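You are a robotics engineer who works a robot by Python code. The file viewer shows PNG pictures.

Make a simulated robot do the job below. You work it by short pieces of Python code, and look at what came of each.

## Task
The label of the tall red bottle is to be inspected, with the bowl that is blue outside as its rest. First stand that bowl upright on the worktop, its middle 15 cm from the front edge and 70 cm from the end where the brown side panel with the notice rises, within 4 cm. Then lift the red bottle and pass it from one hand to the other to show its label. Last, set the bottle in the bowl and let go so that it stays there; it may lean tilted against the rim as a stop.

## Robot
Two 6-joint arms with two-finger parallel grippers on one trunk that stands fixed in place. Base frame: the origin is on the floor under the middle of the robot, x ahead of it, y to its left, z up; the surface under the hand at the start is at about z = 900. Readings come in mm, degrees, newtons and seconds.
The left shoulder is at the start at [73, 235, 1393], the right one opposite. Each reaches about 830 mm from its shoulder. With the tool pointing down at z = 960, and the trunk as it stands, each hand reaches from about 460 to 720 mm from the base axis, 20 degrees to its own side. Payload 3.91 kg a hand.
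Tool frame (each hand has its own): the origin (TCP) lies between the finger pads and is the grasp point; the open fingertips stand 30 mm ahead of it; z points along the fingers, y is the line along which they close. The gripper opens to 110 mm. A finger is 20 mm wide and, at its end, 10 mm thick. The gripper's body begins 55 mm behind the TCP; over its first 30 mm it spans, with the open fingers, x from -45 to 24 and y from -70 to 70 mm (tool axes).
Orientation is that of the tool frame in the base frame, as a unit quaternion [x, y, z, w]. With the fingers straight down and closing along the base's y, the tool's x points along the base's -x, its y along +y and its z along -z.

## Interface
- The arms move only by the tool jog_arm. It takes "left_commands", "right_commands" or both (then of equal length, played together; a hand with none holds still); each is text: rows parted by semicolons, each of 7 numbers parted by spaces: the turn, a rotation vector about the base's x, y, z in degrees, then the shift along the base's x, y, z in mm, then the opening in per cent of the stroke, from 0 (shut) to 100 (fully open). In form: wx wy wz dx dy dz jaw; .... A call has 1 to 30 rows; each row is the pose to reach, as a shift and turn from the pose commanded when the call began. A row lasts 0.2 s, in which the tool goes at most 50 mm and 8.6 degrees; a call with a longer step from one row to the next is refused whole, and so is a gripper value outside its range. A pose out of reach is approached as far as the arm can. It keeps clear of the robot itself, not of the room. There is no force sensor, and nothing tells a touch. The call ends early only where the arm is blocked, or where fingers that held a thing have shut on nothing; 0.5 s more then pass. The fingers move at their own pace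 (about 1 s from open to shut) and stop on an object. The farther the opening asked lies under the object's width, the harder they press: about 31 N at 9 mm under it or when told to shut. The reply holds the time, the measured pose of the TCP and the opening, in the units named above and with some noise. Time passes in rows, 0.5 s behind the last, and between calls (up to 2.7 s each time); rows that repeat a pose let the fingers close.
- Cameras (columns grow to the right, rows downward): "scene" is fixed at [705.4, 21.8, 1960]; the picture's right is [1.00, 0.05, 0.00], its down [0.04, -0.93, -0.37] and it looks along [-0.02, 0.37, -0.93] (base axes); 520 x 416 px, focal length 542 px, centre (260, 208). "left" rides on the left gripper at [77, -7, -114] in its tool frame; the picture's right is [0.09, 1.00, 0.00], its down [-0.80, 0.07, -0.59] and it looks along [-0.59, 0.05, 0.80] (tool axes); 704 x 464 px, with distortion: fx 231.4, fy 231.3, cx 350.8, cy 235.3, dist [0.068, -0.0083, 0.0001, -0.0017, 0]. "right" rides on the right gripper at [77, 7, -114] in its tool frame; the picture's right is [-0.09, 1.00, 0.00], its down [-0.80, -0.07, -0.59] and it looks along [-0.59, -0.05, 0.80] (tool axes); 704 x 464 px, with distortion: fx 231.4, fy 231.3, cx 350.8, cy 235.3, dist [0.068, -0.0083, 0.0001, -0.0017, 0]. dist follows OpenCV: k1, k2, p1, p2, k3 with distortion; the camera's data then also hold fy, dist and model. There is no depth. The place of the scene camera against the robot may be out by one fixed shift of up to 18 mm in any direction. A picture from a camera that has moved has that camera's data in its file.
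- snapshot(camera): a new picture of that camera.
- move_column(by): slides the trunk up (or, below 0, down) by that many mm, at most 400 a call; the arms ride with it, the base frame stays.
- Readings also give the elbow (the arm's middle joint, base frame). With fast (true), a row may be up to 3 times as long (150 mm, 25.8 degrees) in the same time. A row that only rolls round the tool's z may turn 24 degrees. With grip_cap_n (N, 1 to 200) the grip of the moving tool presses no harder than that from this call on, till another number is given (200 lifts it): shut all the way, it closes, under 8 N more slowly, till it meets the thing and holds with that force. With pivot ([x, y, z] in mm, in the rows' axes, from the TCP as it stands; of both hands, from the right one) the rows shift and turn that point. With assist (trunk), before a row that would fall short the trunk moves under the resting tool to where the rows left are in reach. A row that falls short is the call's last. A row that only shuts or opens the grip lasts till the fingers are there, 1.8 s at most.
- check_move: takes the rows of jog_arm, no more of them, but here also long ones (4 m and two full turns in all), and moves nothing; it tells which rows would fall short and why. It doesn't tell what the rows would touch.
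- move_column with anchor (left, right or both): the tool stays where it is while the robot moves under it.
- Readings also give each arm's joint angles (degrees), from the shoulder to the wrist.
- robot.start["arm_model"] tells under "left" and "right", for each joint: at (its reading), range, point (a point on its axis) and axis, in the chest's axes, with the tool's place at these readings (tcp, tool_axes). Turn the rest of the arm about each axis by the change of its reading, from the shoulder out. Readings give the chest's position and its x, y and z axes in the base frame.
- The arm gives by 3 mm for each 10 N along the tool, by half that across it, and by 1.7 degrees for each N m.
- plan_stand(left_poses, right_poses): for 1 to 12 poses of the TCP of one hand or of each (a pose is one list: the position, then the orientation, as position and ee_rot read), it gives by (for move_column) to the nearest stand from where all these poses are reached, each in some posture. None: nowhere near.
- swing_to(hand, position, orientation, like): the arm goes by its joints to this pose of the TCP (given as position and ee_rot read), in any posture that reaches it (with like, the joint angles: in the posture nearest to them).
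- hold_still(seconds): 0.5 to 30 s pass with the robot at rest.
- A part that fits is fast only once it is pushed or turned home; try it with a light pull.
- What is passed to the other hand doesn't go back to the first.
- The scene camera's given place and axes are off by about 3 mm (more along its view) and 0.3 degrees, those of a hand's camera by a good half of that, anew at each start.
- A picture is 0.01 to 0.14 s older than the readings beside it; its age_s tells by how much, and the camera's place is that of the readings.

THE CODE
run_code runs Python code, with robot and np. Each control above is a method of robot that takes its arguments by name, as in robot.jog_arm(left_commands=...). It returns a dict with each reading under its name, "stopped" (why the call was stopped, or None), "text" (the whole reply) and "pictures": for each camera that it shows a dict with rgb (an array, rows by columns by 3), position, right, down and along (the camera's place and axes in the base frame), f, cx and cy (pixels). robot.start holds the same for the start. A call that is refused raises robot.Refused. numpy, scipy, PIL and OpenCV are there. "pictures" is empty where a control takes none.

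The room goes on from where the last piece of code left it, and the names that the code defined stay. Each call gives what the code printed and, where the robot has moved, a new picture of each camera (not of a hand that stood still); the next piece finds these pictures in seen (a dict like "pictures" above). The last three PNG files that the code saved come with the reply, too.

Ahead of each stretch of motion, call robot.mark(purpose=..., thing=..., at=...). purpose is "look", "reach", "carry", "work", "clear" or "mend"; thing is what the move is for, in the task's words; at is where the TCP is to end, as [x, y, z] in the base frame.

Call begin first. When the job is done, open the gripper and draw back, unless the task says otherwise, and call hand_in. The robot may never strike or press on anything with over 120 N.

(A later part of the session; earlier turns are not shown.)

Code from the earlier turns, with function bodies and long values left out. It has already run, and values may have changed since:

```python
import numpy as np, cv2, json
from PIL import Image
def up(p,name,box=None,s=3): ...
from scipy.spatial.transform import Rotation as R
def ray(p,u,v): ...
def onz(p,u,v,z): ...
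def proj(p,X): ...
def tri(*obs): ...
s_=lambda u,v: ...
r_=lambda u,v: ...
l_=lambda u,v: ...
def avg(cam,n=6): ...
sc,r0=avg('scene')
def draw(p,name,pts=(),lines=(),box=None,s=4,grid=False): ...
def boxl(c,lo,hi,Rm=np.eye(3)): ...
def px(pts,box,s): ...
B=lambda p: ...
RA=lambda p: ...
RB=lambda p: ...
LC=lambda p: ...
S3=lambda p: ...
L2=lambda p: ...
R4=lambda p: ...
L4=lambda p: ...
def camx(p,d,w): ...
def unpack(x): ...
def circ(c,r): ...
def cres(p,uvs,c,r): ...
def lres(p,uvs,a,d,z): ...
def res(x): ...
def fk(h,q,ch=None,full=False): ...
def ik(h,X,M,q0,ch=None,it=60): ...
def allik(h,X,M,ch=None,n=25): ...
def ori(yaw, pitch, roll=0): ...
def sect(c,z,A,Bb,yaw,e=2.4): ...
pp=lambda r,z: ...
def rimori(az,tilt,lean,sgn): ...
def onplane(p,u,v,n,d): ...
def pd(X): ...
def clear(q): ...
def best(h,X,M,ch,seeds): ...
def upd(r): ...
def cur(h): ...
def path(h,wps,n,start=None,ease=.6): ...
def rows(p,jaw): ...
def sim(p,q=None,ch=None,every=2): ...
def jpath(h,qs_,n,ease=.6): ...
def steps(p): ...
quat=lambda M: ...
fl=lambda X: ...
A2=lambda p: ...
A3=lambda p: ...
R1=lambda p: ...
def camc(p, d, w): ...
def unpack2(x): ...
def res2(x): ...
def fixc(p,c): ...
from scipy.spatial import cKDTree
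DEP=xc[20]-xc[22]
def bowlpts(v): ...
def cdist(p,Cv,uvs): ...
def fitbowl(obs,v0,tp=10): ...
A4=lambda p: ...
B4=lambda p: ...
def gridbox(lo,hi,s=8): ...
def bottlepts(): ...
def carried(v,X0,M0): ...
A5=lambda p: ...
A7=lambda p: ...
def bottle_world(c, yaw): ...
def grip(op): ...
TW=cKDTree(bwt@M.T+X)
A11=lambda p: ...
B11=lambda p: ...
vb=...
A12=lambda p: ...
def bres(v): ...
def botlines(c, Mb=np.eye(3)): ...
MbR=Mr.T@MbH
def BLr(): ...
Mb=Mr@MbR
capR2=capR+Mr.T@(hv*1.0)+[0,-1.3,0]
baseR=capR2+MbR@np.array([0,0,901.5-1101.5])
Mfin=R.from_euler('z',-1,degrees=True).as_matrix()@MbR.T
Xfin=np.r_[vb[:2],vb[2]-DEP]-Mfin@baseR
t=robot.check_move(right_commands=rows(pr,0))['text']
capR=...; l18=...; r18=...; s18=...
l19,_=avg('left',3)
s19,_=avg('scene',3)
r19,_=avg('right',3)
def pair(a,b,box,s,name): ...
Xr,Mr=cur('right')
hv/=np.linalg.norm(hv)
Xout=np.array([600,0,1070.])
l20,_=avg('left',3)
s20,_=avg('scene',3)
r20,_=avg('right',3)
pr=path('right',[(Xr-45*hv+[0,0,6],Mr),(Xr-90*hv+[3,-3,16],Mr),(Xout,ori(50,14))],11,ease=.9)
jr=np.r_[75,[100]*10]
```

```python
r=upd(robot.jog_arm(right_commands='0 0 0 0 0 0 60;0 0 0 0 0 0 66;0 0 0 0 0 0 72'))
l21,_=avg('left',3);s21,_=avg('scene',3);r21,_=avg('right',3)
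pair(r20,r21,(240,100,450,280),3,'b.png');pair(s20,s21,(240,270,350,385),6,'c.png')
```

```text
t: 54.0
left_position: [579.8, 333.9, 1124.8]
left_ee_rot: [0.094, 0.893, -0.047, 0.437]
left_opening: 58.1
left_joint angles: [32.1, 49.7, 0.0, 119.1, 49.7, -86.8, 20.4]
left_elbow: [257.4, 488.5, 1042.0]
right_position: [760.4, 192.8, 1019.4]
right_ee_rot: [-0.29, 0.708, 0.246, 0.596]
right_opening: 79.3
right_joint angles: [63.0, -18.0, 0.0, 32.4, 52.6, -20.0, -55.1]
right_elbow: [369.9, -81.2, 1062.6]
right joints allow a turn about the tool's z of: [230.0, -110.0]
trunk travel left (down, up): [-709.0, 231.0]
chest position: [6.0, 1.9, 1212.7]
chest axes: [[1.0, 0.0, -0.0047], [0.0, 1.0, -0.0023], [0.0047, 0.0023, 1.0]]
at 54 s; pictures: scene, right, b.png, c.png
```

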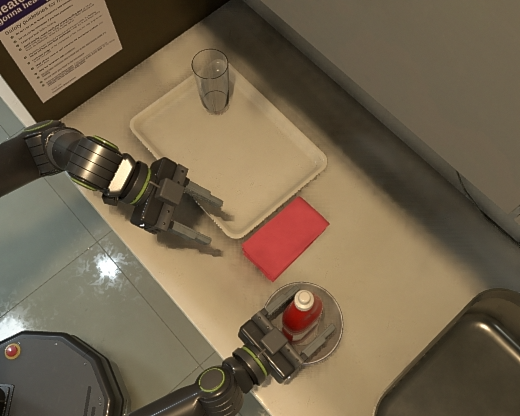

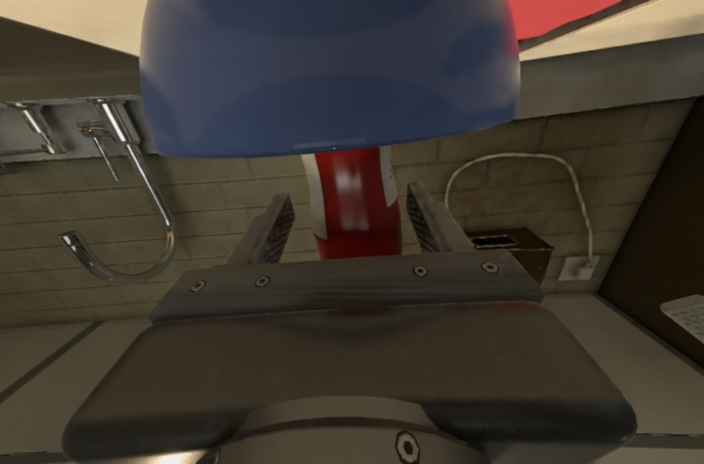

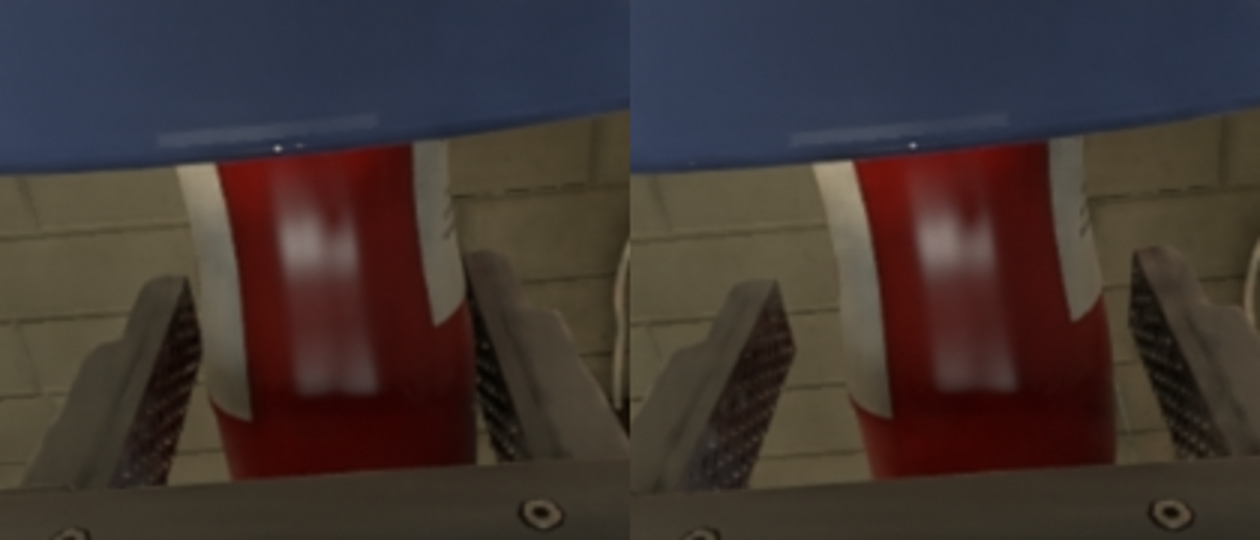

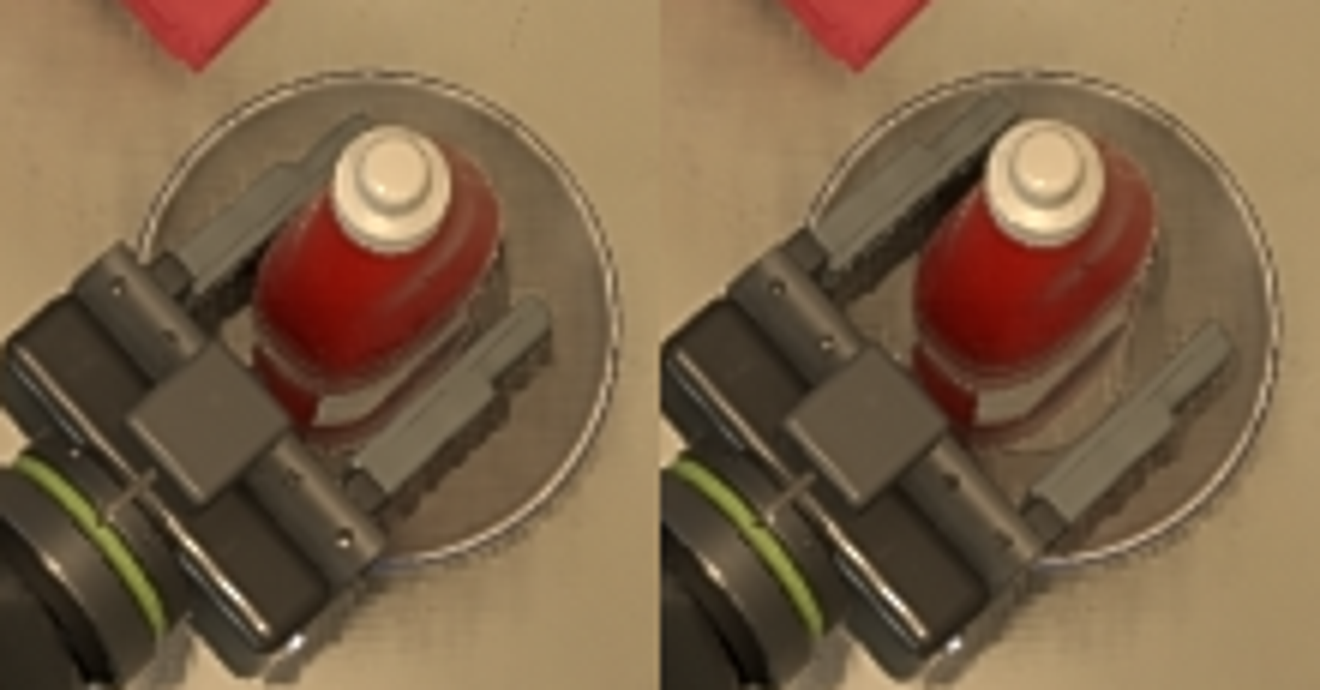

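```python
Xr,Mr=cur('right');yv=Mr[:,1]
bp=np.vstack(BLr())[::10];bp=bp+np.outer((bp[:,2]-911)*0.06,yv);T2=cKDTree(np.vstack([bp,bp+[0,0,10],bp+[0,0,20]]))
Xout=np.array([630,-10,1075.])
pr=path('right',[(Xr-45*hv+[0,0,6],ori(49,10)),(Xr-90*hv-4*yv+[0,0,18],ori(54,11)),(Xout,ori(58,14))],11,ease=.9);steps(pr);sim(pr,every=2)
cl=[(T2.query(grip(110)@m.T+x)[0].min(),TW.query(grip(110)@m.T+x)[0].min()) for x,m in zip(pr['X'],pr['M'])];print(np.array(cl).T)
t=robot.check_move(right_commands=rows(pr,100))['text'];print(t)
if 'every row' in t and np.min(cl)>12:
    robot.mark(purpose='clear',thing='tall red bottle',at=fl(Xout))
    r=upd(robot.jog_arm(right_commands=rows(pr,100)))
    l22,_=avg('left',3);s22,_=avg('scene',3)
    pair(s21,s22,(240,270,350,385),6,'c.png');pair(sc,s22,(110,30,370,390),3,'b.png');pair(l21,l22,(190,40,350,240),4,'a.png')
```

```text
right max step 32.5 mm 3.5 deg
1 [ 743.   176.2 1022. ] [ 55.9 -17.9   0.   45.8  44.2 -28.5 -49. ] err 0.0 el [ 351.1  -91.  1028.6] 
3 [ 708.2  138.4 1033.2] [ 47.4 -16.1   0.   64.   42.9 -44.5 -47.4] err 0.0 el [ 329.  -110.4  990.3] 
5 [ 674.1   86.8 1049.5] [ 41.5 -12.6   0.   79.9  43.4 -58.1 -43.3] err 0.0 el [ 313.5 -136.6  963.3] 
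7 [ 646.8   34.5 1064. ] [ 38.   -7.1   0.   91.2  46.9 -67.  -38.8] err 0.0 el [ 307.1 -172.   946.9] 
9 [ 632.3   -2.8 1073.3] [ 36.5  -2.    0.   97.   50.7 -70.8 -35.4] err 0.0 el [ 306.3 -204.3  940.6] 
10 [ 630.  -10. 1075.] [ 36.2  -0.9   0.   98.   51.5 -71.3 -34.8] err 0.0 el [ 306.3 -211.2  939.9] 
[[ 25.2  26.2  29.1  39.8  58.7  85.1 113.8 141.3 164.8 180.6 187.4]
 [ 34.2  37.4  41.   48.2  57.9  76.6 100.8 125.8 147.6 163.5 170.8]]
every row is in reach
t: 57.0
left_position: [579.8, 333.8, 1124.8]
left_ee_rot: [0.094, 0.893, -0.047, 0.437]
left_opening: 58.1
left_joint angles: [32.0, 49.8, 0.0, 118.8, 49.8, -86.6, 20.3]
left_elbow: [255.8, 489.0, 1040.9]
right_position: [629.8, -11.1, 1075.6]
right_ee_rot: [-0.383, 0.686, 0.301, 0.54]
right_opening: 109.8
right_joint angles: [36.0, -0.7, 0.0, 98.0, 52.0, -71.0, -35.2]
right_elbow: [308.8, -212.7, 941.8]
right joints allow a turn about the tool's z of: [200.0, -130.0]
trunk travel left (down, up): [-709.0, 231.0]
chest position: [5.3, 2.8, 1213.8]
chest axes: [[1.0, 0.0, -0.0042], [0.0, 1.0, -0.0014], [0.0042, 0.0014, 1.0]]
at 57 s; pictures: scene, right, c.png, b.png, a.png
```

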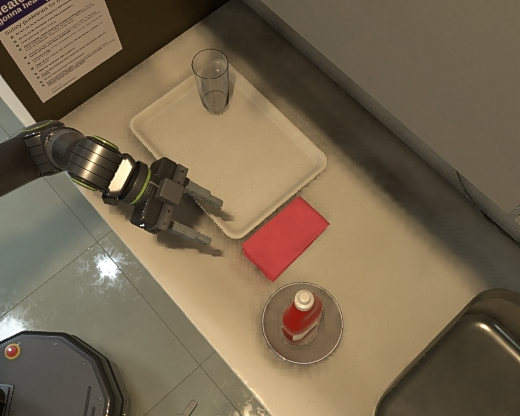

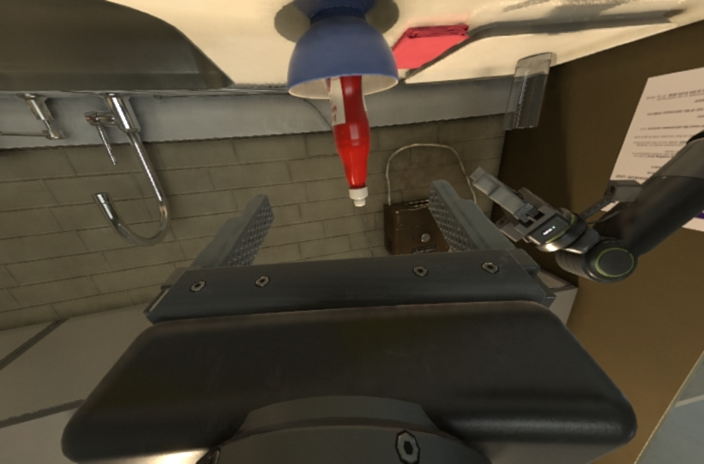

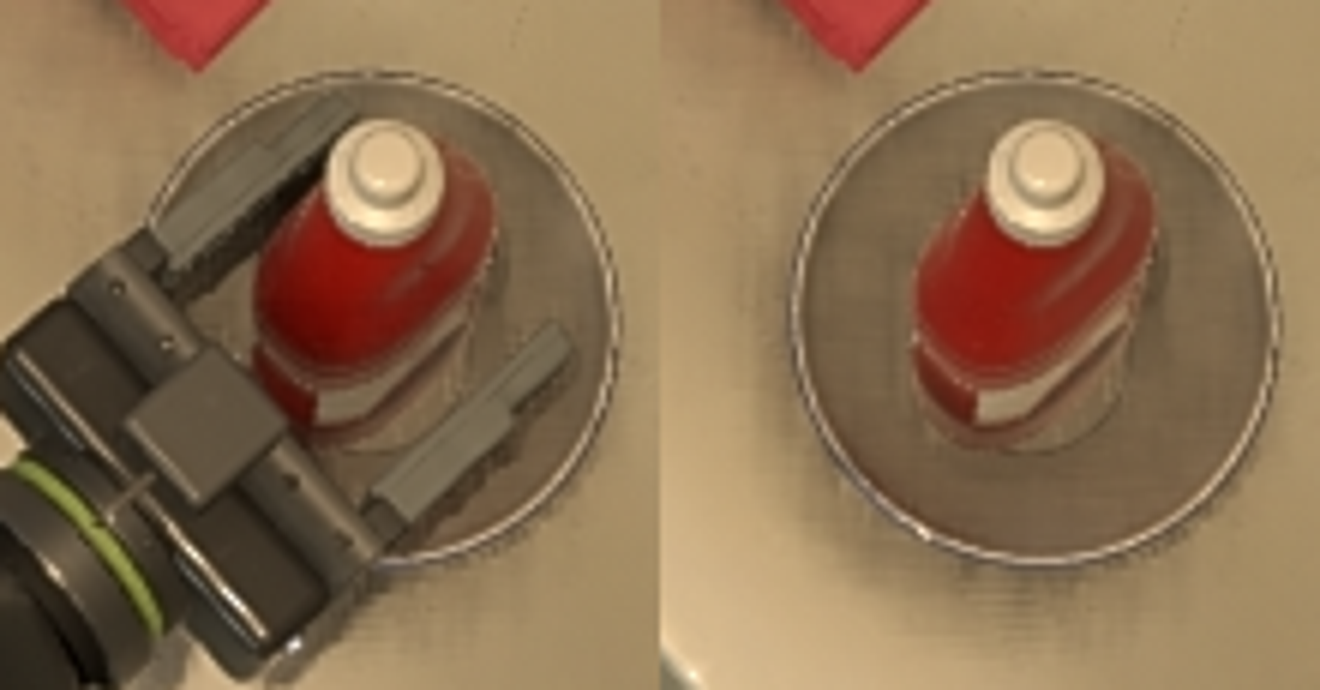

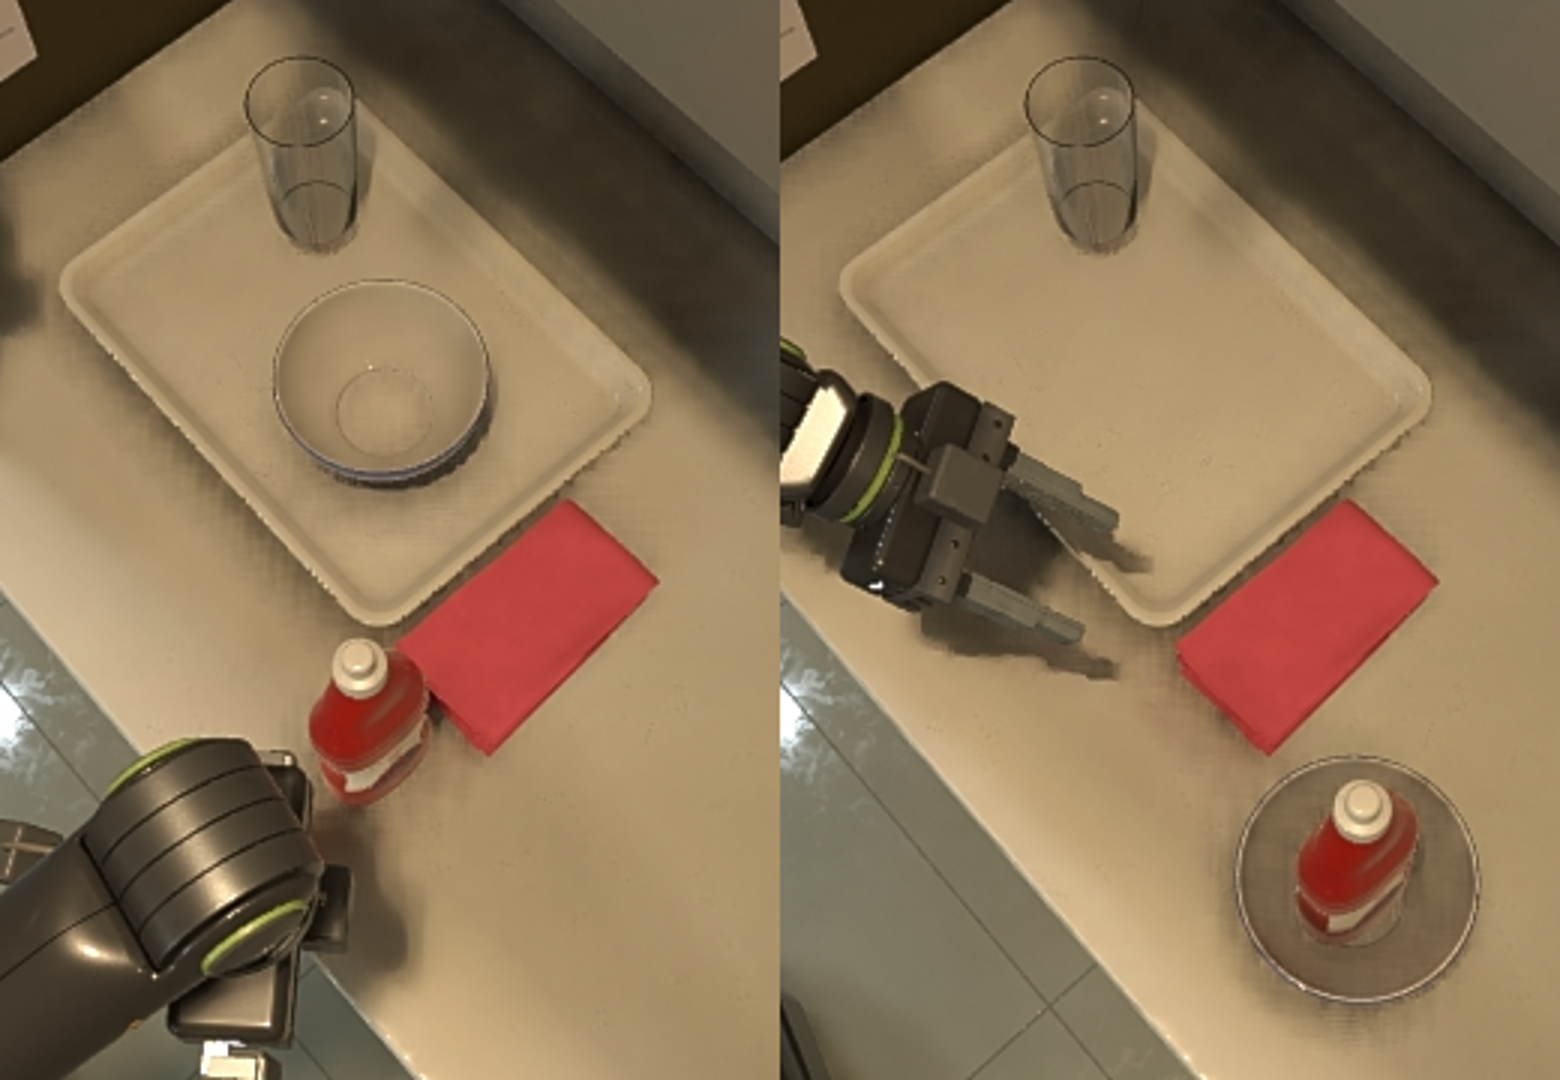

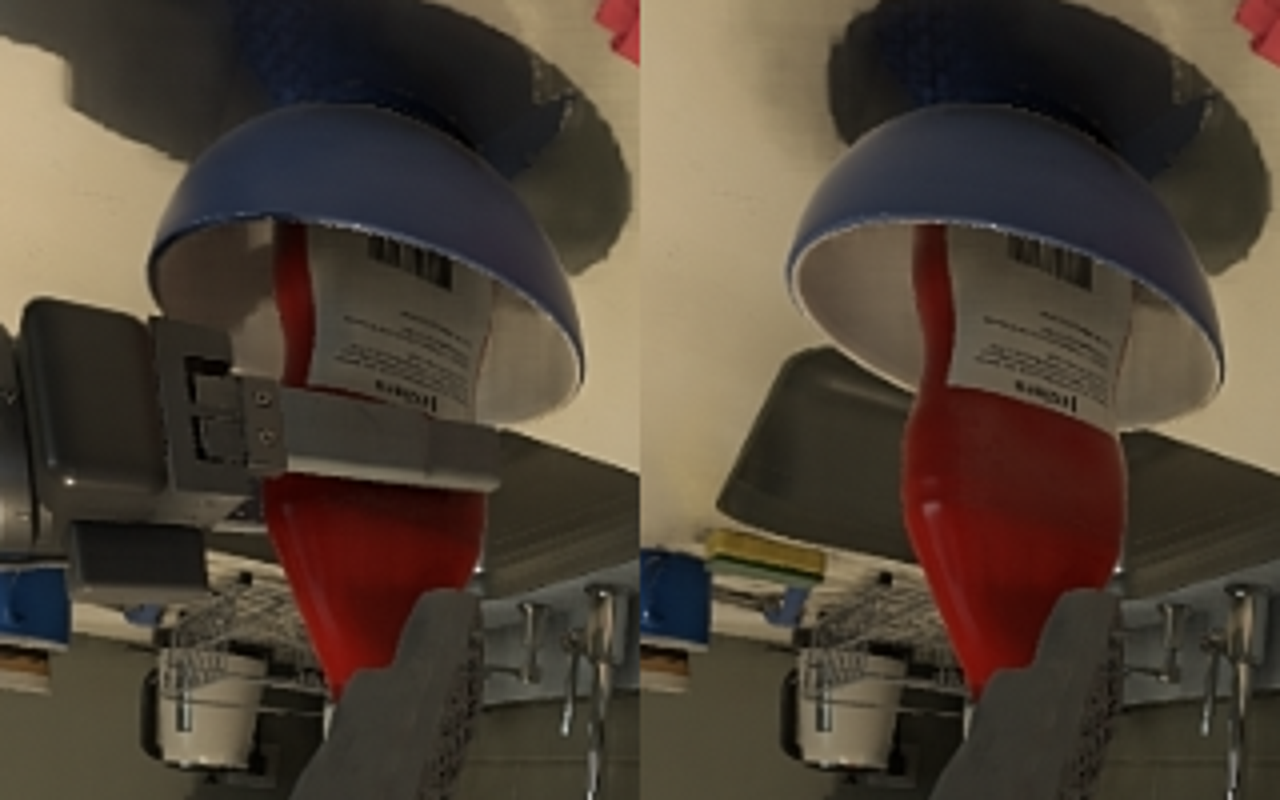

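Request:
hand_in()

```text
Handed in.
```

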